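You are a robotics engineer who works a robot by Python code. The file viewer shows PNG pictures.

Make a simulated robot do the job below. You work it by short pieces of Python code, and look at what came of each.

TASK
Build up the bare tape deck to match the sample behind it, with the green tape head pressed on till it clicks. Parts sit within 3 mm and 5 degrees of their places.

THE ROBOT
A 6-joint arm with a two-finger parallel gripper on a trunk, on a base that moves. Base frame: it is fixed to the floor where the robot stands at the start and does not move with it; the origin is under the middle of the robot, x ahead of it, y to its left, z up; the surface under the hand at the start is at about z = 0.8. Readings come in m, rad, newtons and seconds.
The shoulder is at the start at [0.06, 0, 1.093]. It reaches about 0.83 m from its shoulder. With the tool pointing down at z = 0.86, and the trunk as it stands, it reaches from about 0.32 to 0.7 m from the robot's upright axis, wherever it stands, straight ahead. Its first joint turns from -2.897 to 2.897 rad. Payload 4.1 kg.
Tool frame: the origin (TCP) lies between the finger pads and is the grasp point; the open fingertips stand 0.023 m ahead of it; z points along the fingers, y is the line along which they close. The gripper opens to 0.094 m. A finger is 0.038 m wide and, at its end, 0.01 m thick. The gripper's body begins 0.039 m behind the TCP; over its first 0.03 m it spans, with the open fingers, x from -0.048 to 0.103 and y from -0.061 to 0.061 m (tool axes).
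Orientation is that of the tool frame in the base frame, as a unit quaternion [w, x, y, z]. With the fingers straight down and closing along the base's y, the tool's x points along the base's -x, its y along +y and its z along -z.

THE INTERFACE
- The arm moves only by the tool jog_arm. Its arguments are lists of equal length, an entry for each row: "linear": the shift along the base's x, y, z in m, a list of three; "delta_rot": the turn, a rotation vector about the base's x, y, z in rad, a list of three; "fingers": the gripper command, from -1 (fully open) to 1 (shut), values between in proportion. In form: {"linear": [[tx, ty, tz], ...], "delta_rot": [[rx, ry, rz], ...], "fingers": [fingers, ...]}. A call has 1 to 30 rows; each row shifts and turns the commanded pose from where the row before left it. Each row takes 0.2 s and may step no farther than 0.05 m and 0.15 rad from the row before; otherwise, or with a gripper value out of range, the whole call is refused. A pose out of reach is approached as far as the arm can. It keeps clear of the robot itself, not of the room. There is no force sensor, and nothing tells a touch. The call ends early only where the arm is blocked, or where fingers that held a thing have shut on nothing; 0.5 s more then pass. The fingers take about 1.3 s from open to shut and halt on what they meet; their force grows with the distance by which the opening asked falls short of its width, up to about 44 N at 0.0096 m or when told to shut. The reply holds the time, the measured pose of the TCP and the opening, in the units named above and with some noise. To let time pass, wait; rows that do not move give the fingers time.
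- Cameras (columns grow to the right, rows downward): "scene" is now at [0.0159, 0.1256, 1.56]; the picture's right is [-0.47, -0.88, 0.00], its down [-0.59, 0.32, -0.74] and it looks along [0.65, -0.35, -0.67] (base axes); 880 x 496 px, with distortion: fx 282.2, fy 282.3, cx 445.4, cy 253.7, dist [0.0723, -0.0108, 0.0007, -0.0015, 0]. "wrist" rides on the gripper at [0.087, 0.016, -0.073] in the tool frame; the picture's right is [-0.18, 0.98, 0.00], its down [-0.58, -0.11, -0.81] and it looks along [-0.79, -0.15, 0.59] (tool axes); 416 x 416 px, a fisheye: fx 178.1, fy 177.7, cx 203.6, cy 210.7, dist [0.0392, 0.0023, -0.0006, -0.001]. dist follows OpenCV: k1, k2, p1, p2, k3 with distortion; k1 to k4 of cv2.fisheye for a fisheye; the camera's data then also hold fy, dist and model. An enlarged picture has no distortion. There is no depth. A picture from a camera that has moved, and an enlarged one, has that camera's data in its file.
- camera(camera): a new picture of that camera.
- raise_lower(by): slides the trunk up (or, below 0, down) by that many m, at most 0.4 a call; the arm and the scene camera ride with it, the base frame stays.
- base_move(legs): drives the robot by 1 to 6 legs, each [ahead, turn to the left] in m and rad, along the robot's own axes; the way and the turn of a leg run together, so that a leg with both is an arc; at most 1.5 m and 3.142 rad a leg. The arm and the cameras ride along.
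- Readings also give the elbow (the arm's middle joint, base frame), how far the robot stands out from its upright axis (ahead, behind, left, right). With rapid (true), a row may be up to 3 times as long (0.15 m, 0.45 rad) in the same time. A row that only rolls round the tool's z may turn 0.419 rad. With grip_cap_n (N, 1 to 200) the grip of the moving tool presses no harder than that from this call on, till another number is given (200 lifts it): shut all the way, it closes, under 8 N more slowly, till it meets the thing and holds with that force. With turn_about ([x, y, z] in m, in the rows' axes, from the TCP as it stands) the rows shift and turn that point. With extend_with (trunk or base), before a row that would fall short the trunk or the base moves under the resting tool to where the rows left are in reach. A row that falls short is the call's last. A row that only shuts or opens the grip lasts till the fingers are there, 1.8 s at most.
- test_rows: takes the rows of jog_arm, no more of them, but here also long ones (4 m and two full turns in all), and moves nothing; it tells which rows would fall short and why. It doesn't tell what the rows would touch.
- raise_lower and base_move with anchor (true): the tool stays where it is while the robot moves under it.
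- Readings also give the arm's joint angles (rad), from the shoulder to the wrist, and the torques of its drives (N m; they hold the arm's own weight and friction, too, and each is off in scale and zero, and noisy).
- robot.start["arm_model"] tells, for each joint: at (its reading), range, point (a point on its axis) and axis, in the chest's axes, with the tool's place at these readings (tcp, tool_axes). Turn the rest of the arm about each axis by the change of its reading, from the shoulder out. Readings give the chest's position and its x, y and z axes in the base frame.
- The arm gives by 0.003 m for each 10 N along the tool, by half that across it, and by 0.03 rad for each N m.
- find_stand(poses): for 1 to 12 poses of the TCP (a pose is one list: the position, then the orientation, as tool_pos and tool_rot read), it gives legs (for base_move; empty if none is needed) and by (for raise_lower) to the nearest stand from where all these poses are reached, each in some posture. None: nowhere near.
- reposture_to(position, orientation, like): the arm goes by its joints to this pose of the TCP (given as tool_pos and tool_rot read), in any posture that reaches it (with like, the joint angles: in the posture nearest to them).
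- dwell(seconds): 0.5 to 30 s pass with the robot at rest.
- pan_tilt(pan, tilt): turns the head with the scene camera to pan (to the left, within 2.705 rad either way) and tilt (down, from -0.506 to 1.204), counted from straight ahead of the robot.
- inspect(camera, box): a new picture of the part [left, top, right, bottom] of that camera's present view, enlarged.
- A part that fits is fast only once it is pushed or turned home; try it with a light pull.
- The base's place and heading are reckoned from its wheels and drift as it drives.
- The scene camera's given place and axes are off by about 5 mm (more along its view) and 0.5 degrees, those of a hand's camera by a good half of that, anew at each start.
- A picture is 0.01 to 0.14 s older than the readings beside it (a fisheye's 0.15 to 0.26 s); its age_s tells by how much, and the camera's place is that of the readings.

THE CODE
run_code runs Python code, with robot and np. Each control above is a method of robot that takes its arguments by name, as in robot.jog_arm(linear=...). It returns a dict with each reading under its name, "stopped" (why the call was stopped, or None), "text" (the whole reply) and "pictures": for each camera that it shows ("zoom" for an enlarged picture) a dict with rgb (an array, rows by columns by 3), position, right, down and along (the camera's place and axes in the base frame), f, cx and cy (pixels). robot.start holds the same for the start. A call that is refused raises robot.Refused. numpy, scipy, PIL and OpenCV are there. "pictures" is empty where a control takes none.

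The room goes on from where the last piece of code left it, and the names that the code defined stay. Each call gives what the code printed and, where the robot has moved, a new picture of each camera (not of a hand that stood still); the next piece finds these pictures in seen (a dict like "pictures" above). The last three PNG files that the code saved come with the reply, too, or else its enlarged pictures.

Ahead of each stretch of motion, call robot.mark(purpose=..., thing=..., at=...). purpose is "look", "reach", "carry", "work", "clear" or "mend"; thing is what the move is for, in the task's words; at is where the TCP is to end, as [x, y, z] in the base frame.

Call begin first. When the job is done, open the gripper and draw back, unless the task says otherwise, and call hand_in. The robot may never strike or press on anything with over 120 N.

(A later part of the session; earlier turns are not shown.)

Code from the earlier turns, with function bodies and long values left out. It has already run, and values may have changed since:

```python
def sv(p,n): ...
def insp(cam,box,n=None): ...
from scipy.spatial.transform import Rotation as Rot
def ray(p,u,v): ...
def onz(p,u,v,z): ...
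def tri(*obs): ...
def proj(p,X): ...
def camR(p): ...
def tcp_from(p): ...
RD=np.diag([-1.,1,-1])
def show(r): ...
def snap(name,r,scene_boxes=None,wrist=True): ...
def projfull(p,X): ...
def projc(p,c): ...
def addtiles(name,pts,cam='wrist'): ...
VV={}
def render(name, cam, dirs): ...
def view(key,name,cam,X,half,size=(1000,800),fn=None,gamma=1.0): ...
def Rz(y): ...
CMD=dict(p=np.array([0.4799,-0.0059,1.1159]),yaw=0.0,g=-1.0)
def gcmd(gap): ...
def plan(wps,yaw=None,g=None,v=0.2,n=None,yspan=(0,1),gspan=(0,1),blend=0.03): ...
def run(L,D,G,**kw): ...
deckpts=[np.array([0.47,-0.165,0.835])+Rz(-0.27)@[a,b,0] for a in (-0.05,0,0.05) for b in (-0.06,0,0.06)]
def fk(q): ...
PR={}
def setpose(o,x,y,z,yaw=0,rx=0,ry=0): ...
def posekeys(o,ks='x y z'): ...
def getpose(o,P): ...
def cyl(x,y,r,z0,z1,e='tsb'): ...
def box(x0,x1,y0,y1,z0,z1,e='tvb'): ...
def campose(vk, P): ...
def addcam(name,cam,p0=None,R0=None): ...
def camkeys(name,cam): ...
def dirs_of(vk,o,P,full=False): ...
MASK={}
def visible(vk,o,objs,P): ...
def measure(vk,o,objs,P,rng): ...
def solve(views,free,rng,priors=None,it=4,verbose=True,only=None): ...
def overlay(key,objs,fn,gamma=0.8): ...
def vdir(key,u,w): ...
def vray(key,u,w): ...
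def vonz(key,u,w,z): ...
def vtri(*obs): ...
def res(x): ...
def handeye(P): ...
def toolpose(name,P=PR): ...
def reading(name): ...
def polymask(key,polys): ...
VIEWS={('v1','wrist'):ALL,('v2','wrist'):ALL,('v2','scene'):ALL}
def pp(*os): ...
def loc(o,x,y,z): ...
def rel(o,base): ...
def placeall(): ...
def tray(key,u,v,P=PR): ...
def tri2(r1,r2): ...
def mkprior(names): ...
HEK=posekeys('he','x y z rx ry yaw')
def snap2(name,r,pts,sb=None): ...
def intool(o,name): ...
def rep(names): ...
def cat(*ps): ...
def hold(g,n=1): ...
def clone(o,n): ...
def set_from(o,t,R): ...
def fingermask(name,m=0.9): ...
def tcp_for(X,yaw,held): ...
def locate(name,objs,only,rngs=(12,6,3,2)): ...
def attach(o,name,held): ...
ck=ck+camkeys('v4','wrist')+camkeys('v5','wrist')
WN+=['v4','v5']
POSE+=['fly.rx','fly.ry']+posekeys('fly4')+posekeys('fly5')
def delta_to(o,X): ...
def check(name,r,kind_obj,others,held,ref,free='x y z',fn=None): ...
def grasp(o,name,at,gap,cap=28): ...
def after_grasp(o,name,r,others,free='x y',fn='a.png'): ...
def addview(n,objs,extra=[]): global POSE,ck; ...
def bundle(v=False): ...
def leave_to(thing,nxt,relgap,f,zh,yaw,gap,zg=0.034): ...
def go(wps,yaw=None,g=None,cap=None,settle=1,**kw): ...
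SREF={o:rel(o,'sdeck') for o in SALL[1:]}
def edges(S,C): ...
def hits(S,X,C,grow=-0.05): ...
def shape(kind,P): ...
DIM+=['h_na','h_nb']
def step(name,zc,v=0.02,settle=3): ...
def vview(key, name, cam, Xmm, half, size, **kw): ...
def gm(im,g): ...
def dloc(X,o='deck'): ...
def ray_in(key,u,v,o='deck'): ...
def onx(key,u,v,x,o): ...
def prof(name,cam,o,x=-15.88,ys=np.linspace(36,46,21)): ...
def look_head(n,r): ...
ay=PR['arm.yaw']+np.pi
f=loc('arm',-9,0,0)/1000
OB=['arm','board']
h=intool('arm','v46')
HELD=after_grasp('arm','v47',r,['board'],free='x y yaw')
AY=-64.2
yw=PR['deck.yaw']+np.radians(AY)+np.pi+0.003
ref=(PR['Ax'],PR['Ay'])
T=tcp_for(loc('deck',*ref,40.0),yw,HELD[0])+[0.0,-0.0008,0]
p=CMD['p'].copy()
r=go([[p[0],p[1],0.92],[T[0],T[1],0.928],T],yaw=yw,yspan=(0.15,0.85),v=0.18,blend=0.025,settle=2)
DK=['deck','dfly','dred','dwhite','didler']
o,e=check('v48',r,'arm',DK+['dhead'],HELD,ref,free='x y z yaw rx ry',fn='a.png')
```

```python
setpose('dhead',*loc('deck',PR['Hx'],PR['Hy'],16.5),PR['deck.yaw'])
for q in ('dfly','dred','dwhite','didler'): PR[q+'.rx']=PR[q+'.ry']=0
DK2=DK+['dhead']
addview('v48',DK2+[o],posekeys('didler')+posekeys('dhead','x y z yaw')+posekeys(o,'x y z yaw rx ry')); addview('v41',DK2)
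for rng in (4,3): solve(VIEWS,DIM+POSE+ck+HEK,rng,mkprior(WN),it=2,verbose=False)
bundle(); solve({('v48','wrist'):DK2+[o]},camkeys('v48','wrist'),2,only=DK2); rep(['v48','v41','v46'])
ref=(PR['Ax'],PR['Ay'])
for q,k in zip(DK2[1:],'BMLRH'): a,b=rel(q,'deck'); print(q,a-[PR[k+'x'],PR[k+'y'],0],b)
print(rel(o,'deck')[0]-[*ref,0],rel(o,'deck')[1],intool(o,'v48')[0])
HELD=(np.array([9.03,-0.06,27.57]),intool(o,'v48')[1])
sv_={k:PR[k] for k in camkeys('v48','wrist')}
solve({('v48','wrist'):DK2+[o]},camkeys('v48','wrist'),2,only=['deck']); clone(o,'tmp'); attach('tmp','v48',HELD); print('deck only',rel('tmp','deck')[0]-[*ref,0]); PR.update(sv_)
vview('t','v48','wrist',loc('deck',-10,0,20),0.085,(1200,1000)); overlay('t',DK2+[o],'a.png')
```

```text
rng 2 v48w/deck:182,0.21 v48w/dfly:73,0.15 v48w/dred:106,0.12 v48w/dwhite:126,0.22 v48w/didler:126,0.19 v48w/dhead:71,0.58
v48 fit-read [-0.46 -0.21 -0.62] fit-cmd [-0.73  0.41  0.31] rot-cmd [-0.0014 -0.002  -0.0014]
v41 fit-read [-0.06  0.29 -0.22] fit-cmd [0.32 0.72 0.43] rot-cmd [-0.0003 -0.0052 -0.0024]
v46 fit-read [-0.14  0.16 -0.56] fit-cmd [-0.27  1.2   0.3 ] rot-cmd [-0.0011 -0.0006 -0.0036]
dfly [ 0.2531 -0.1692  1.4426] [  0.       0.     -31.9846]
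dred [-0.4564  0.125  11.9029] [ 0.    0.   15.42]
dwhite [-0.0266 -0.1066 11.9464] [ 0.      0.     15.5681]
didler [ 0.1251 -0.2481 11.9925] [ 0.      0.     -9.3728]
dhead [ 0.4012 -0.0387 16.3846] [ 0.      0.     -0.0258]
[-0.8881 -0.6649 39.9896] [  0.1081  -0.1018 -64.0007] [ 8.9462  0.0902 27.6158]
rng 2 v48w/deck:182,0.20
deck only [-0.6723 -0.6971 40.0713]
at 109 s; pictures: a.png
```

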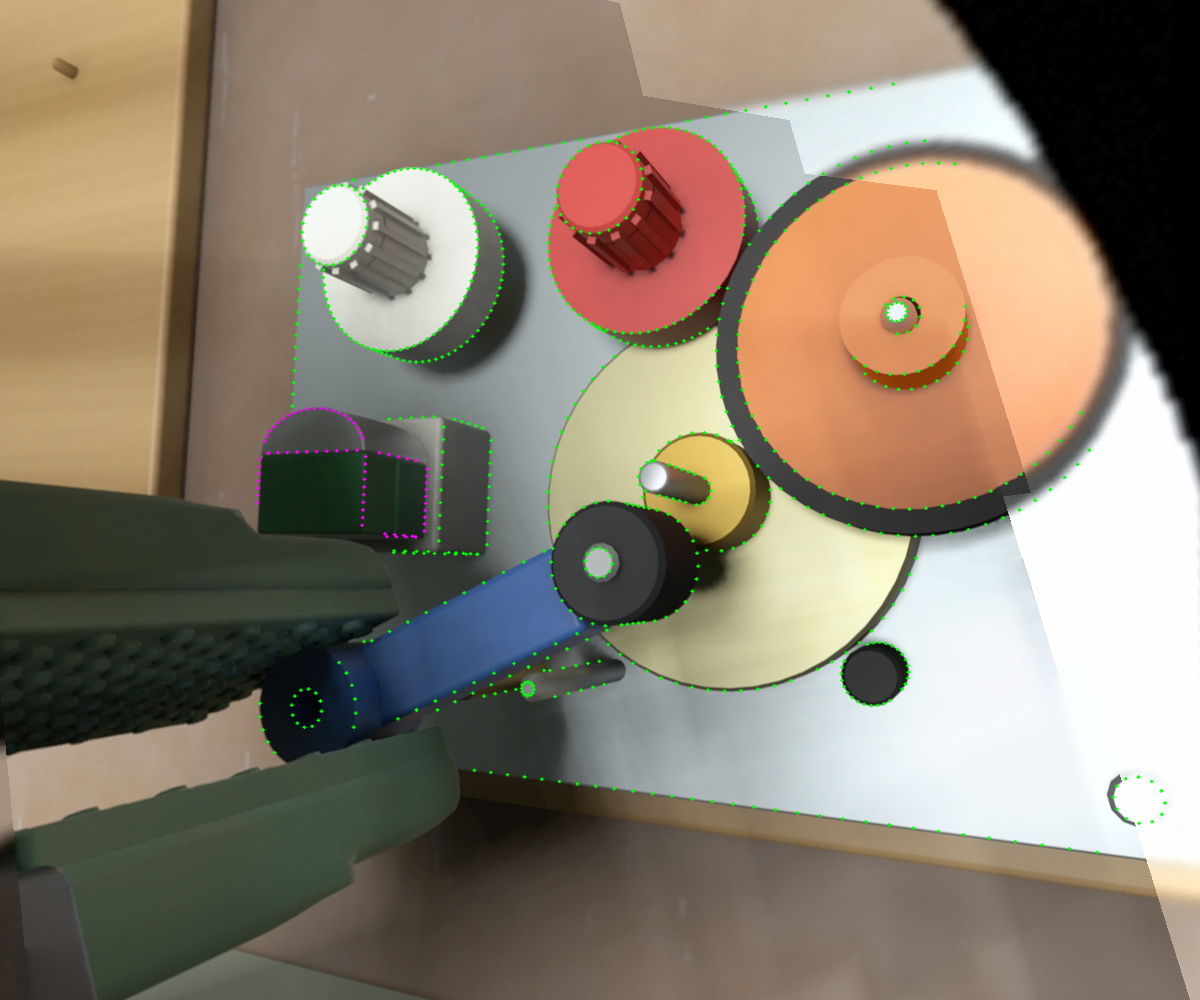

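```python
dy=np.radians(0.4)
dl=Rz(PR['deck.yaw'])@[0.8,0.68,0]/1000+[0,0,-0.0025]-(Rz(CMD['yaw']+dy)-Rz(CMD['yaw']))@RD@HELD[0]/1000
r=go([CMD['p']+dl],yaw=CMD['yaw']+dy,v=0.015,settle=2)
o,e=check('v49',r,'arm',DK2,HELD,ref,free='x y z yaw')
assert np.abs(e[:2]).max()<0.7
dl=delta_to(o,loc('deck',*ref,32.0)); dl[:2]*=0.7; print(dl)
r=go([CMD['p']+[dl[0],dl[1],-0.001],CMD['p']+dl],v=0.015,blend=0.0005,settle=2)
o,e=check('v50',r,'arm',DK2,HELD,ref,free='x y z yaw rx ry',fn='a.png')
```

```text
cmd {'p': array([ 0.4334, -0.1146,  0.8938]), 'yaw': np.float64(1.7610703218571813), 'g': 1.0}
stopped None t 109.4 pos [0.4328, -0.1139, 0.8945] gap 0.0131 
 q [0.339, 0.436, 0.0, 2.26, -0.002, 0.442, -2.098] 
 tq [-0.89, -12.47, -0.28, -5.08, -0.14, -0.08, -0.06] chest [0.0489, -0.0005, 1.0917]
 tcp(cam) [ 0.4335 -0.1162  0.8951] rotvec [-0.0049 -0.001   1.7611]
rng 2 v49w/deck:186,0.25 v49w/dfly:70,0.16 v49w/dred:105,0.10 v49w/dwhite:127,0.22 v49w/didler:125,0.20 v49w/dhead:66,0.67
v49 fit-read [ 0.18  1.   -0.44] fit-cmd [0.09 0.83 0.64] rot-cmd [-0.0015 -0.0021 -0.0001]
rigid [ 0.77    0.6257 37.866 ] [  0.1059  -0.1087 -63.523 ]
rng 2 v49w/arm_v49:88,0.11
fit [ 0.6032  0.6245 37.8381] [  0.1059  -0.1087 -63.5203] sd [0.0485 0.0573 0.1091 0.0014] intool [ 8.957   0.0901 27.5975]
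[-0.0005 -0.0003 -0.0058]
cmd {'p': array([ 0.4329, -0.1149,  0.8879]), 'yaw': np.float64(1.7610703218571813), 'g': 1.0}
stopped None t 110.5 pos [0.4325, -0.1154, 0.8882] gap 0.0131 
 q [0.34, 0.454, 0.0, 2.26, -0.002, 0.424, -2.1] 
 tq [-1.25, -11.89, 0.01, -4.74, -0.18, -0.08, -0.05] chest [0.0489, -0.0005, 1.0917]
 tcp(cam) [ 0.4326 -0.1149  0.8908] rotvec [-0.0036 -0.003   1.762 ]
rng 2 v50w/deck:174,0.26 v50w/dfly:68,0.18 v50w/dred:107,0.15 v50w/dwhite:126,0.25 v50w/didler:136,0.23 v50w/dhead:59,0.49
v50 fit-read [ 0.23  0.26 -0.45] fit-cmd [0.11 0.29 0.87] rot-cmd [-0.0014 -0.0022 -0.0002]
rigid [ 0.5112 -0.323  32.259 ] [  0.1169  -0.106  -63.5284]
rng 2 v50w/arm_v50:90,0.11
fit [ 0.3489 -0.3275 32.2436] [  0.1082  -0.0913 -63.5357] sd [0.0544 0.0944 0.1141 0.0016 0.0029 0.0039] intool [ 8.9621  0.0875 27.585 ]
at 111 s; pictures: scene, wrist, a.png
```

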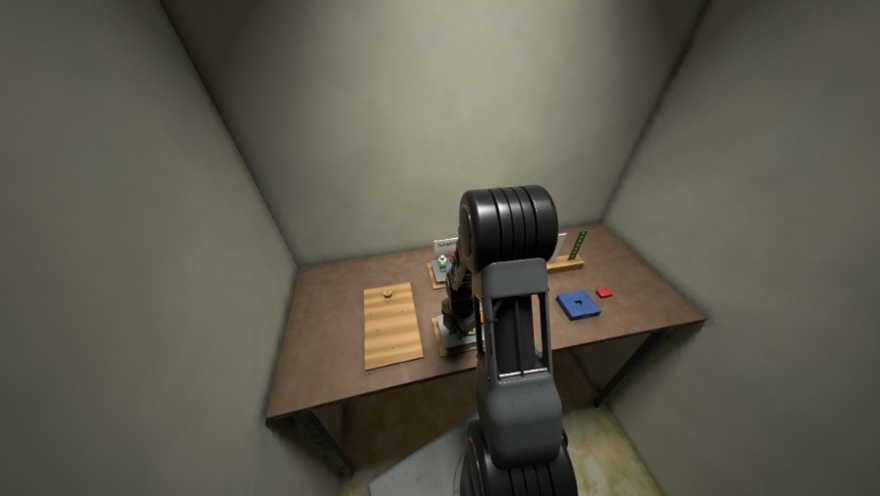

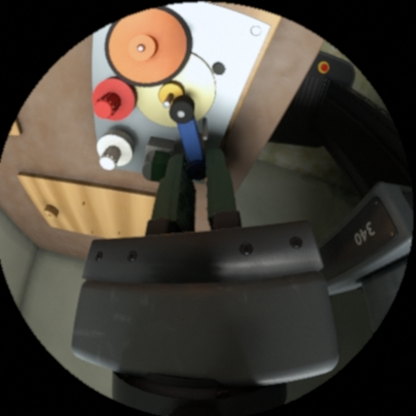

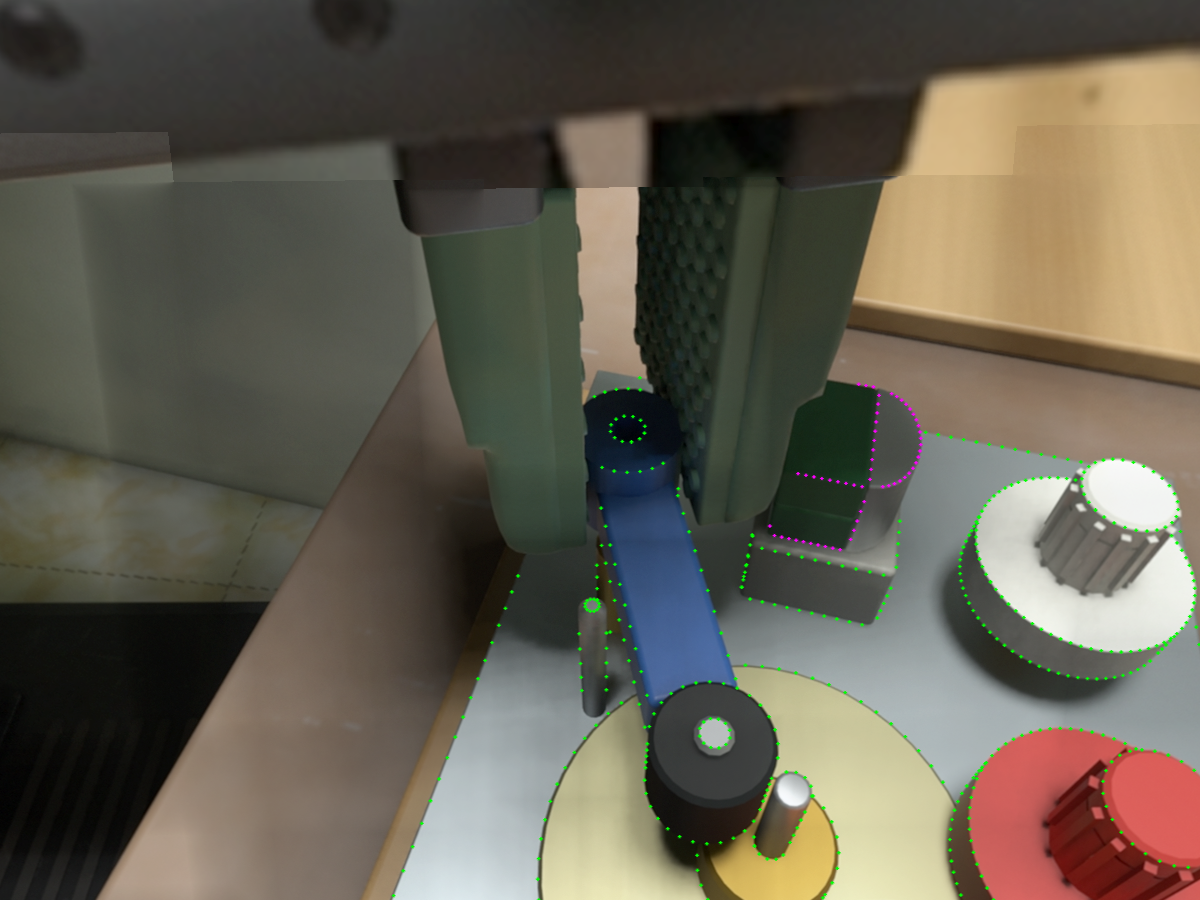

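```python
dl=delta_to(o,loc('deck',*ref,21.0)); dl[:2]*=0.5; print(dl)
r=go([CMD['p']+dl],v=0.022,settle=2)
o,e=check('v51',r,'arm',DK2,HELD,ref,free='x y z yaw rx ry',fn='a.png')
t,R=toolpose('v51'); print('head corner in tool',(loc('dhead',-6,-10,15.5)-t)@R,'stop pin',(loc('deck',PR['Sx'],PR['Sy'],30)-t)@R)
```

```text
[-0.0001  0.0002 -0.0112]
cmd {'p': array([ 0.4327, -0.1147,  0.8767]), 'yaw': np.float64(1.7610703218571813), 'g': 1.0}
stopped None t 111.8 pos [0.4318, -0.1139, 0.8781] gap 0.0131 
 q [0.34, 0.489, 0.0, 2.257, -0.003, 0.394, -2.098] 
 tq [-0.84, -11.9, -0.18, -4.42, -0.14, -0.06, -0.08] chest [0.0488, -0.0005, 1.0917]
 tcp(cam) [ 0.4319 -0.1158  0.8782] rotvec [-0.0045  0.0004  1.7617]
rng 2 v51w/deck:165,0.24 v51w/dfly:74,0.20 v51w/dred:107,0.14 v51w/dwhite:127,0.22 v51w/didler:130,0.23 v51w/dhead:54,0.34
v51 fit-read [0.8  0.2  0.04] fit-cmd [0.14 0.27 1.2 ] rot-cmd [-0.0016 -0.0022  0.    ]
rigid [ 0.3833 -0.1727 21.3465] [  0.1081  -0.1177 -63.5179]
rng 2 v51w/arm_v51:95,0.10
fit [ 0.2392 -0.1647 21.3149] [  0.0283  -0.0669 -63.5726] sd [0.0543 0.091  0.1036 0.0015 0.0028 0.0038] intool [ 8.9588  0.0657 27.6013]
head corner in tool [  8.8538 -22.4898  17.0738] stop pin [23.7361  7.5161 18.9321]
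at 112 s; pictures: scene, wrist, a.png
```

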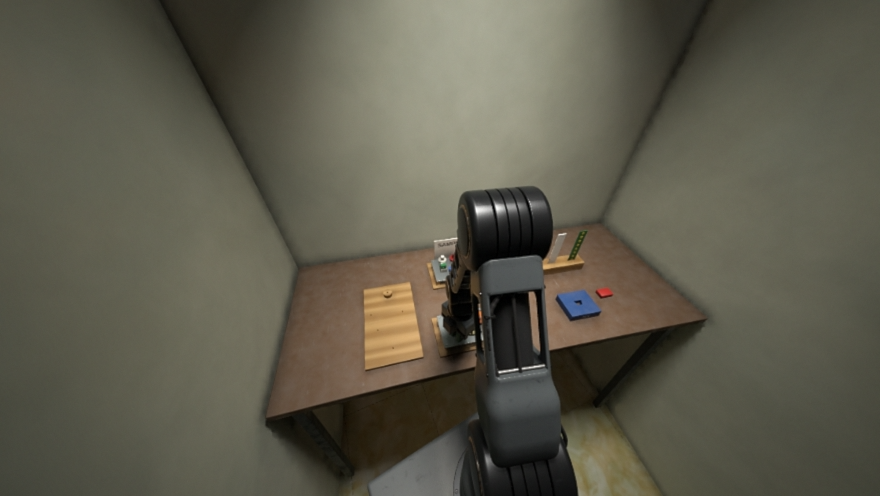

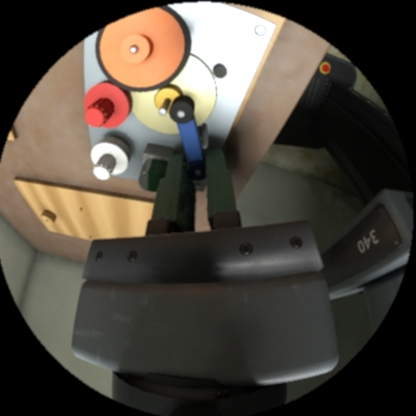

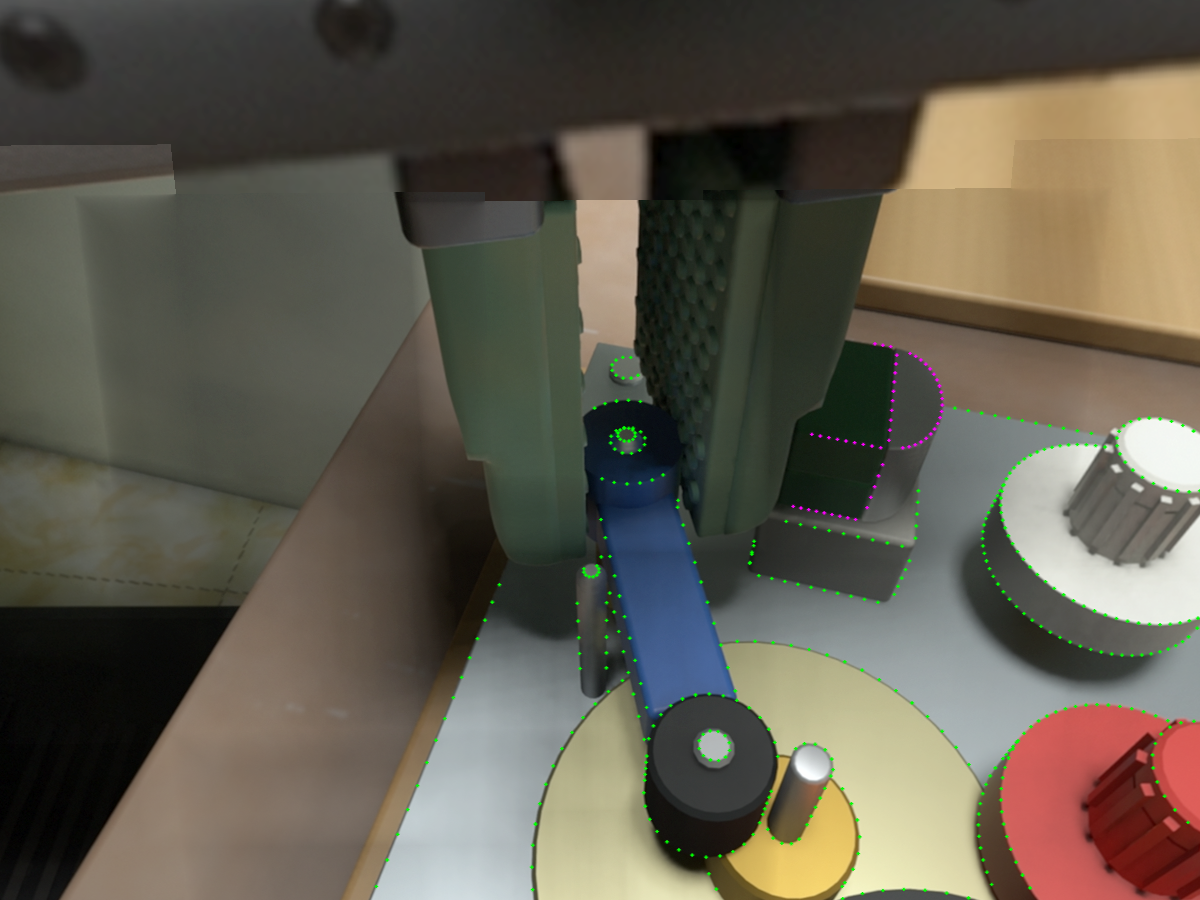

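```python
clone(o,'darm'); p=CMD['p'].copy(); T=[p[0],-0.15,0.99]
robot.mark(purpose='clear',thing='finished tape deck',at=T)
run(*hold(gcmd(0.0185)))
r=go([[p[0],p[1],0.945],T],g=-1.0,gspan=(0.45,1.0),v=0.1,blend=0.025,settle=3)
snap2('v52',r,deckpts); fingermask('v52'); DK3=DK2+['darm']
locate('v52',DK3,['deck']); rep(['v52'])
for q in DK3[1:]: clone(q,'F'+q)
FK=['deck']+['F'+q for q in DK3[1:]]
for rng in (5,3,2): solve({('v52','wrist'):FK},sum([posekeys(q) for q in FK[1:]],[])+['Fdarm.yaw','Fdarm.rx','Fdarm.ry','Fdhead.yaw'],rng,verbose=rng==2)
for q,k,s in zip(FK[1:],'BMLRHA',['sfly','sred','swhite','sidler','shead','sarm']):
    a,b=rel(q,'deck'); print(q,(a-[PR[k+'x'],PR[k+'y'],0]).round(2),b.round(1),'sample z',round(SREF[s][0][2]+(0.79 if s=='shead' else 0),2),'yaw',SREF[s][1][2].round(1))
vview('t','v52','wrist',loc('deck',0,0,15),0.09,(1100,900),fn='a.png',gamma=0.9)
view('t','v52','scene',[0.56,-0.19,0.84],0.14,size=(900,1000),fn='b.png');
```

```text
cmd {'p': array([ 0.4327, -0.1147,  0.8767]), 'yaw': np.float64(1.7610703218571813), 'g': 0.6063829787234043}
stopped None t 112.8 pos [0.4312, -0.1145, 0.877] gap 0.0188 
 q [0.34, 0.49, 0.0, 2.257, -0.003, 0.391, -2.098] 
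 tq [-1.05, -12.15, 0.13, -5.02, -0.12, -0.02, -0.07] chest [0.0489, -0.0005, 1.0916]
 tcp(cam) [ 0.4331 -0.1147  0.8774] rotvec [-0.0037 -0.0003  1.7595]
cmd {'p': array([ 0.4327, -0.15  ,  0.99  ]), 'yaw': np.float64(1.7610703218571813), 'g': -1.0}
stopped None t 115.5 pos [0.4333, -0.1489, 0.9906] gap 0.0938 
 q [0.433, 0.209, 0.0, 2.187, 0.002, 0.742, -2.196] 
 tq [-1.24, -10.12, 0.11, -6.91, -0.18, -0.09, -0.03] chest [0.0489, -0.0006, 1.0917]
 tcp(cam) [ 0.4332 -0.1497  0.9917] rotvec [-0.0011 -0.0023  1.761 ]
rng 2 v52w/deck:318,0.20
v52 fit-read [ 0.05  0.33 -0.76] fit-cmd [0.58 1.06 0.18] rot-cmd [ 0.0012 -0.0041  0.0004]
rng 2 v52w/deck:313,0.20 v52w/Fdfly:63,0.28 v52w/Fdred:125,0.08 v52w/Fdwhite:128,0.12 v52w/Fdidler:177,0.11 v52w/Fdhead:81,0.47 v52w/Fdarm:111,0.12
Fdfly [ 0.37  0.96 -1.94] [  0.   0. -32.] sample z 1.28 yaw 0.0
Fdred [-0.41  0.21 11.68] [ 0.   0.  15.4] sample z 11.85 yaw 0.0
Fdwhite [-0.01 -0.12 12.03] [ 0.   0.  15.6] sample z 11.92 yaw 0.0
Fdidler [ 0.14 -0.22 12.01] [ 0.   0.  -9.4] sample z 11.98 yaw 0.0
Fdhead [ 0.24 -1.85 19.49] [0.  0.  0.2] sample z 16.22 yaw 0.5
Fdarm [ 0.21  0.09 21.21] [  1.2   1.1 -63.5] sample z 21.31 yaw -63.6
at 116 s; pictures: scene, wrist, a.png, b.png
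```

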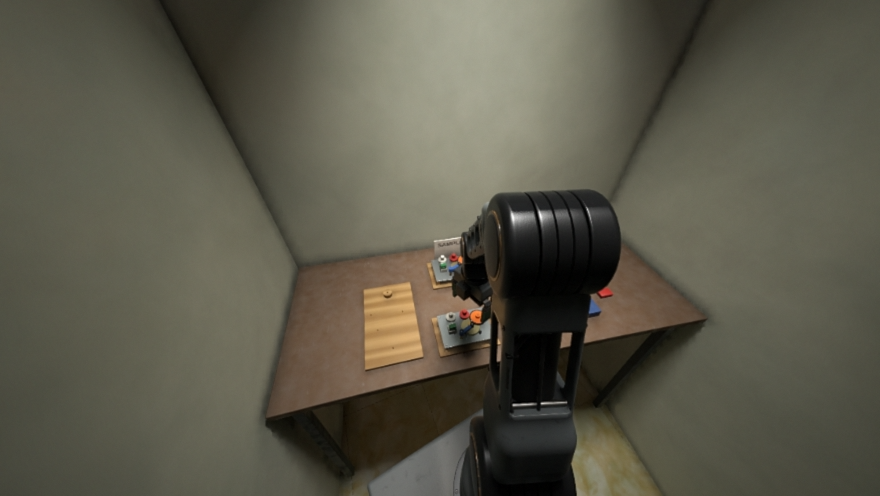

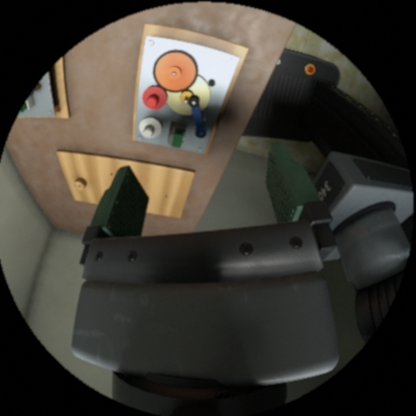

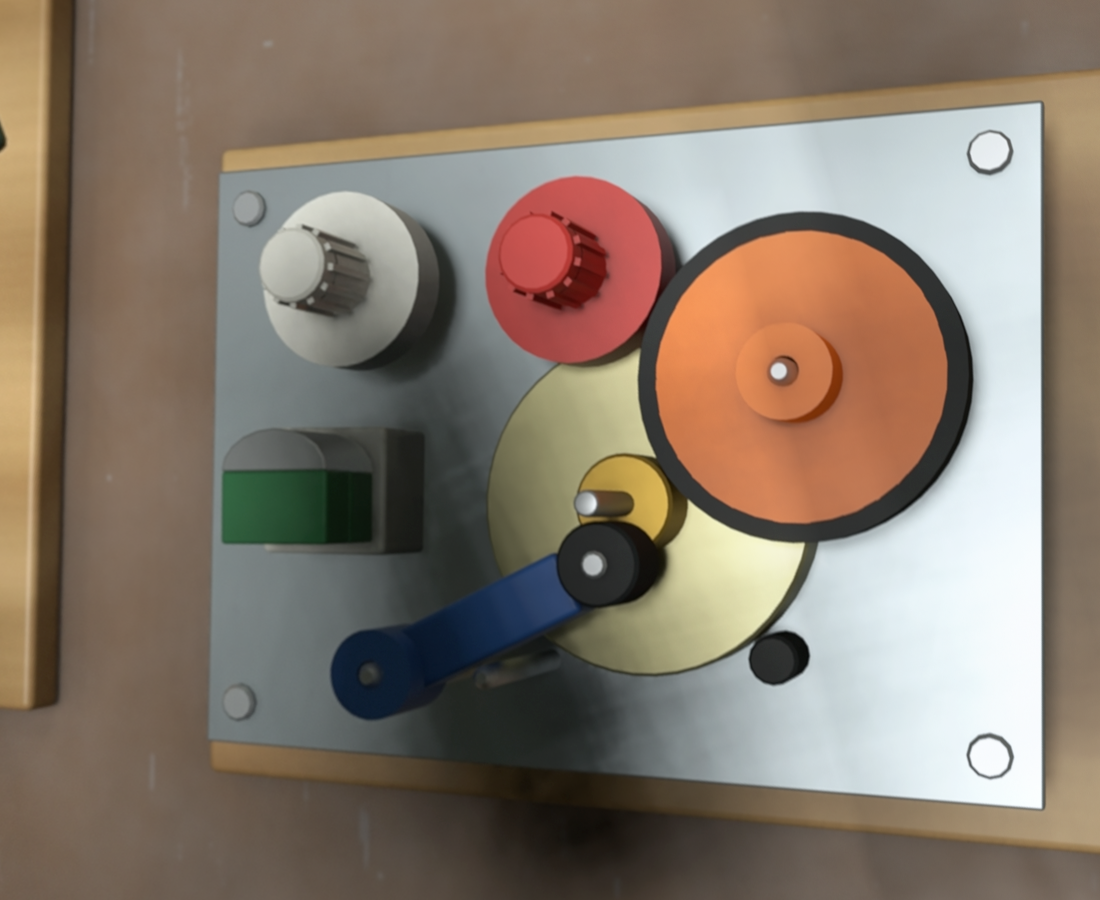

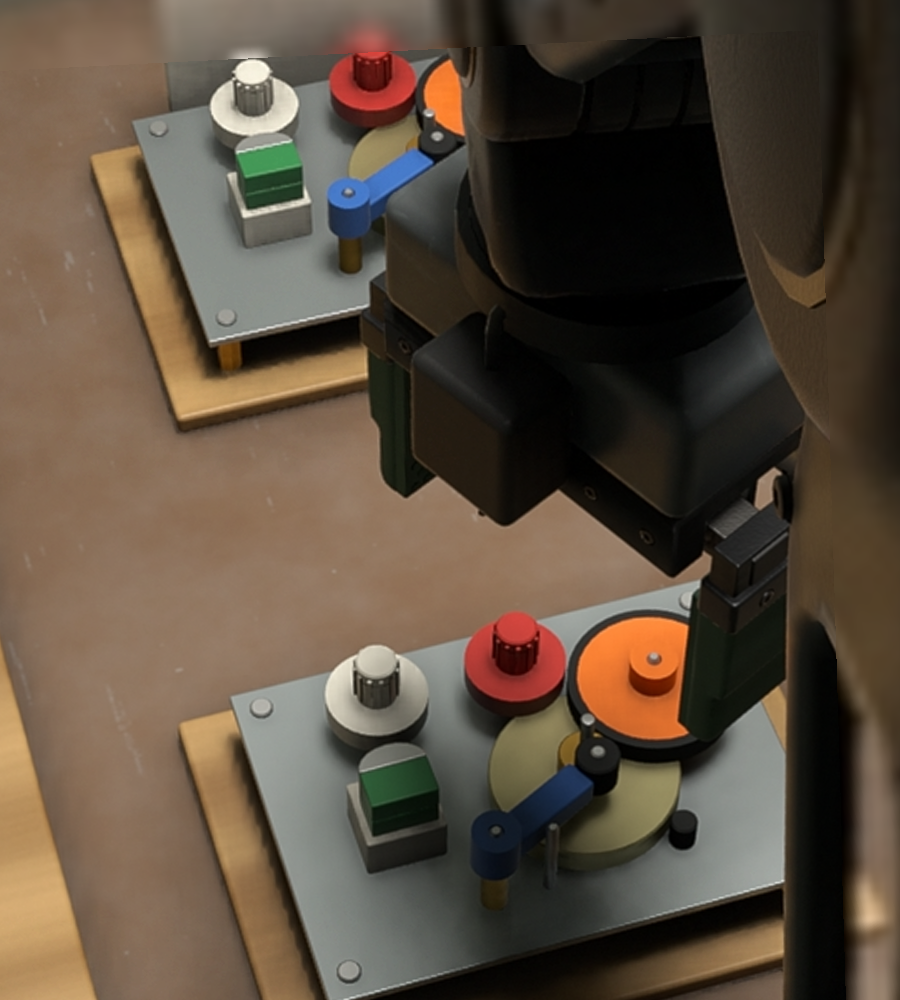

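```python
VV['fs']=VV['t']
MASK[('v52','scene')]=polymask('fs',[[(360,0),(360,510),(670,600),(672,745),(780,700),(780,1000),(1200,1000),(1200,0)]])
for rng in (4,3,2): solve({('v52','scene'):DK3},['v52_scene.rx','v52_scene.ry','v52_scene.yaw'],rng,only=['deck','dwhite','dred'],verbose=rng==2)
for q in DK3[1:]: clone(q,'F'+q)
for rng in (5,3,2): solve({('v52','wrist'):FK,('v52','scene'):FK},sum([posekeys(q) for q in FK[1:]],[])+['Fdarm.yaw','Fdhead.yaw']+sum([posekeys(q,'rx ry') for q in FK[1:]],[]),rng,verbose=rng==2)
for q,k,s in zip(FK[1:],'BMLRHA',['sfly','sred','swhite','sidler','shead','sarm']):
    a,b=rel(q,'deck'); print(q,(a-[PR[k+'x'],PR[k+'y'],0]).round(2),b.round(1),'sample z',round(SREF[s][0][2]+(0.79 if s=='shead' else 0),2),'yaw',SREF[s][1][2].round(1))
vview('t','v52','scene',loc('deck',0,5,15),0.075,(1100,850)); overlay('t',FK,'a.png')
```

```text
rng 2 v52s/deck:284,0.31 v52s/dred:125,0.16 v52s/dwhite:127,0.12
rng 2 v52w/deck:321,0.20 v52w/Fdfly:73,0.44 v52w/Fdred:124,0.11 v52w/Fdwhite:128,0.11 v52w/Fdidler:176,0.10 v52w/Fdhead:81,0.39 v52w/Fdarm:106,0.14 v52s/deck:286,0.31 v52s/Fdfly:52,0.20 v52s/Fdred:125,0.15 v52s/Fdwhite:129,0.13 v52s/Fdidler:123,0.13 v52s/Fdhead:96,0.33 v52s/Fdarm:125,0.21
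Fdfly [ 0.52 -0.32  1.17] [ -0.5  -0.7 -32. ] sample z 1.28 yaw 0.0
Fdred [-0.46  0.16 11.87] [ 0.2  0.1 15.4] sample z 11.85 yaw 0.0
Fdwhite [ 0.02 -0.06 12.01] [ 0.2 -0.2 15.6] sample z 11.92 yaw 0.0
Fdidler [ 0.14 -0.21 12.03] [ 0.2 -0.  -9.4] sample z 11.98 yaw 0.0
Fdhead [ 0.15 -0.08 16.46] [0.2 0.5 0.4] sample z 16.22 yaw 0.5
Fdarm [ 0.21  0.03 21.25] [  1.1   1.1 -63.5] sample z 21.31 yaw -63.6
at 116 s; pictures: a.png
```

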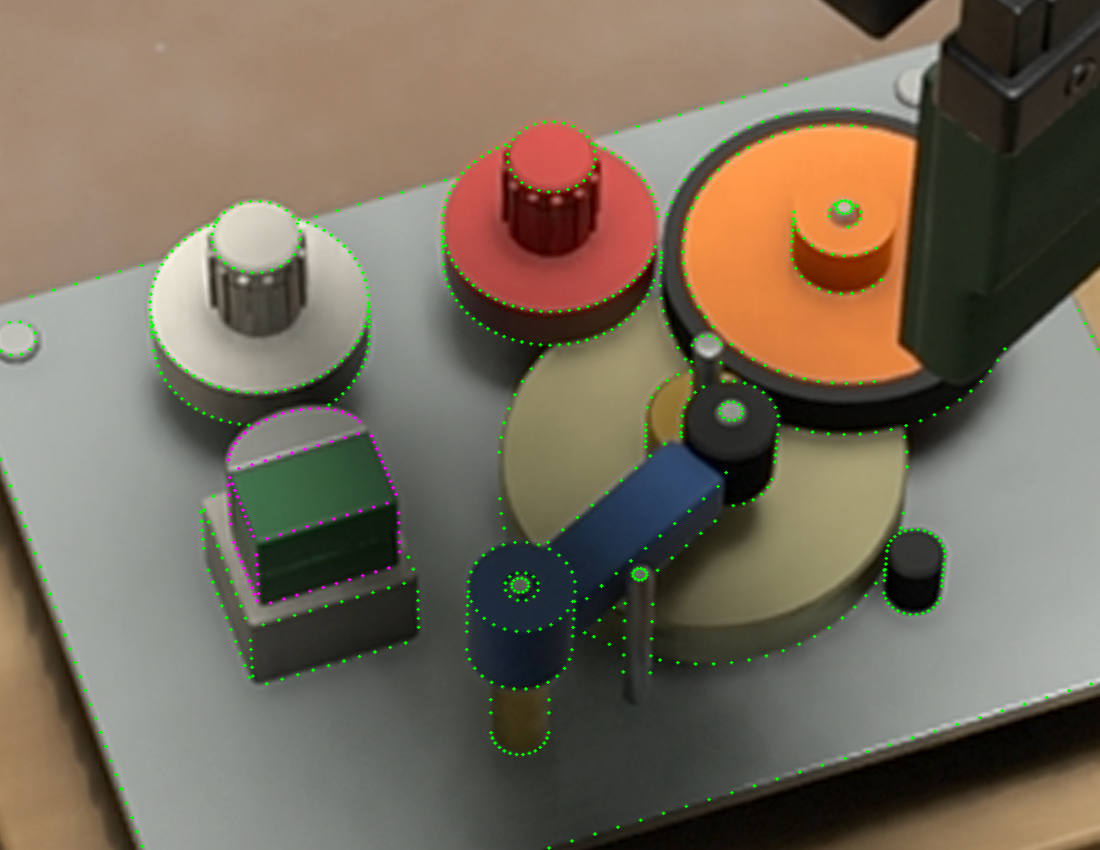

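Request:
hand_in()

```text
Handed in.
```

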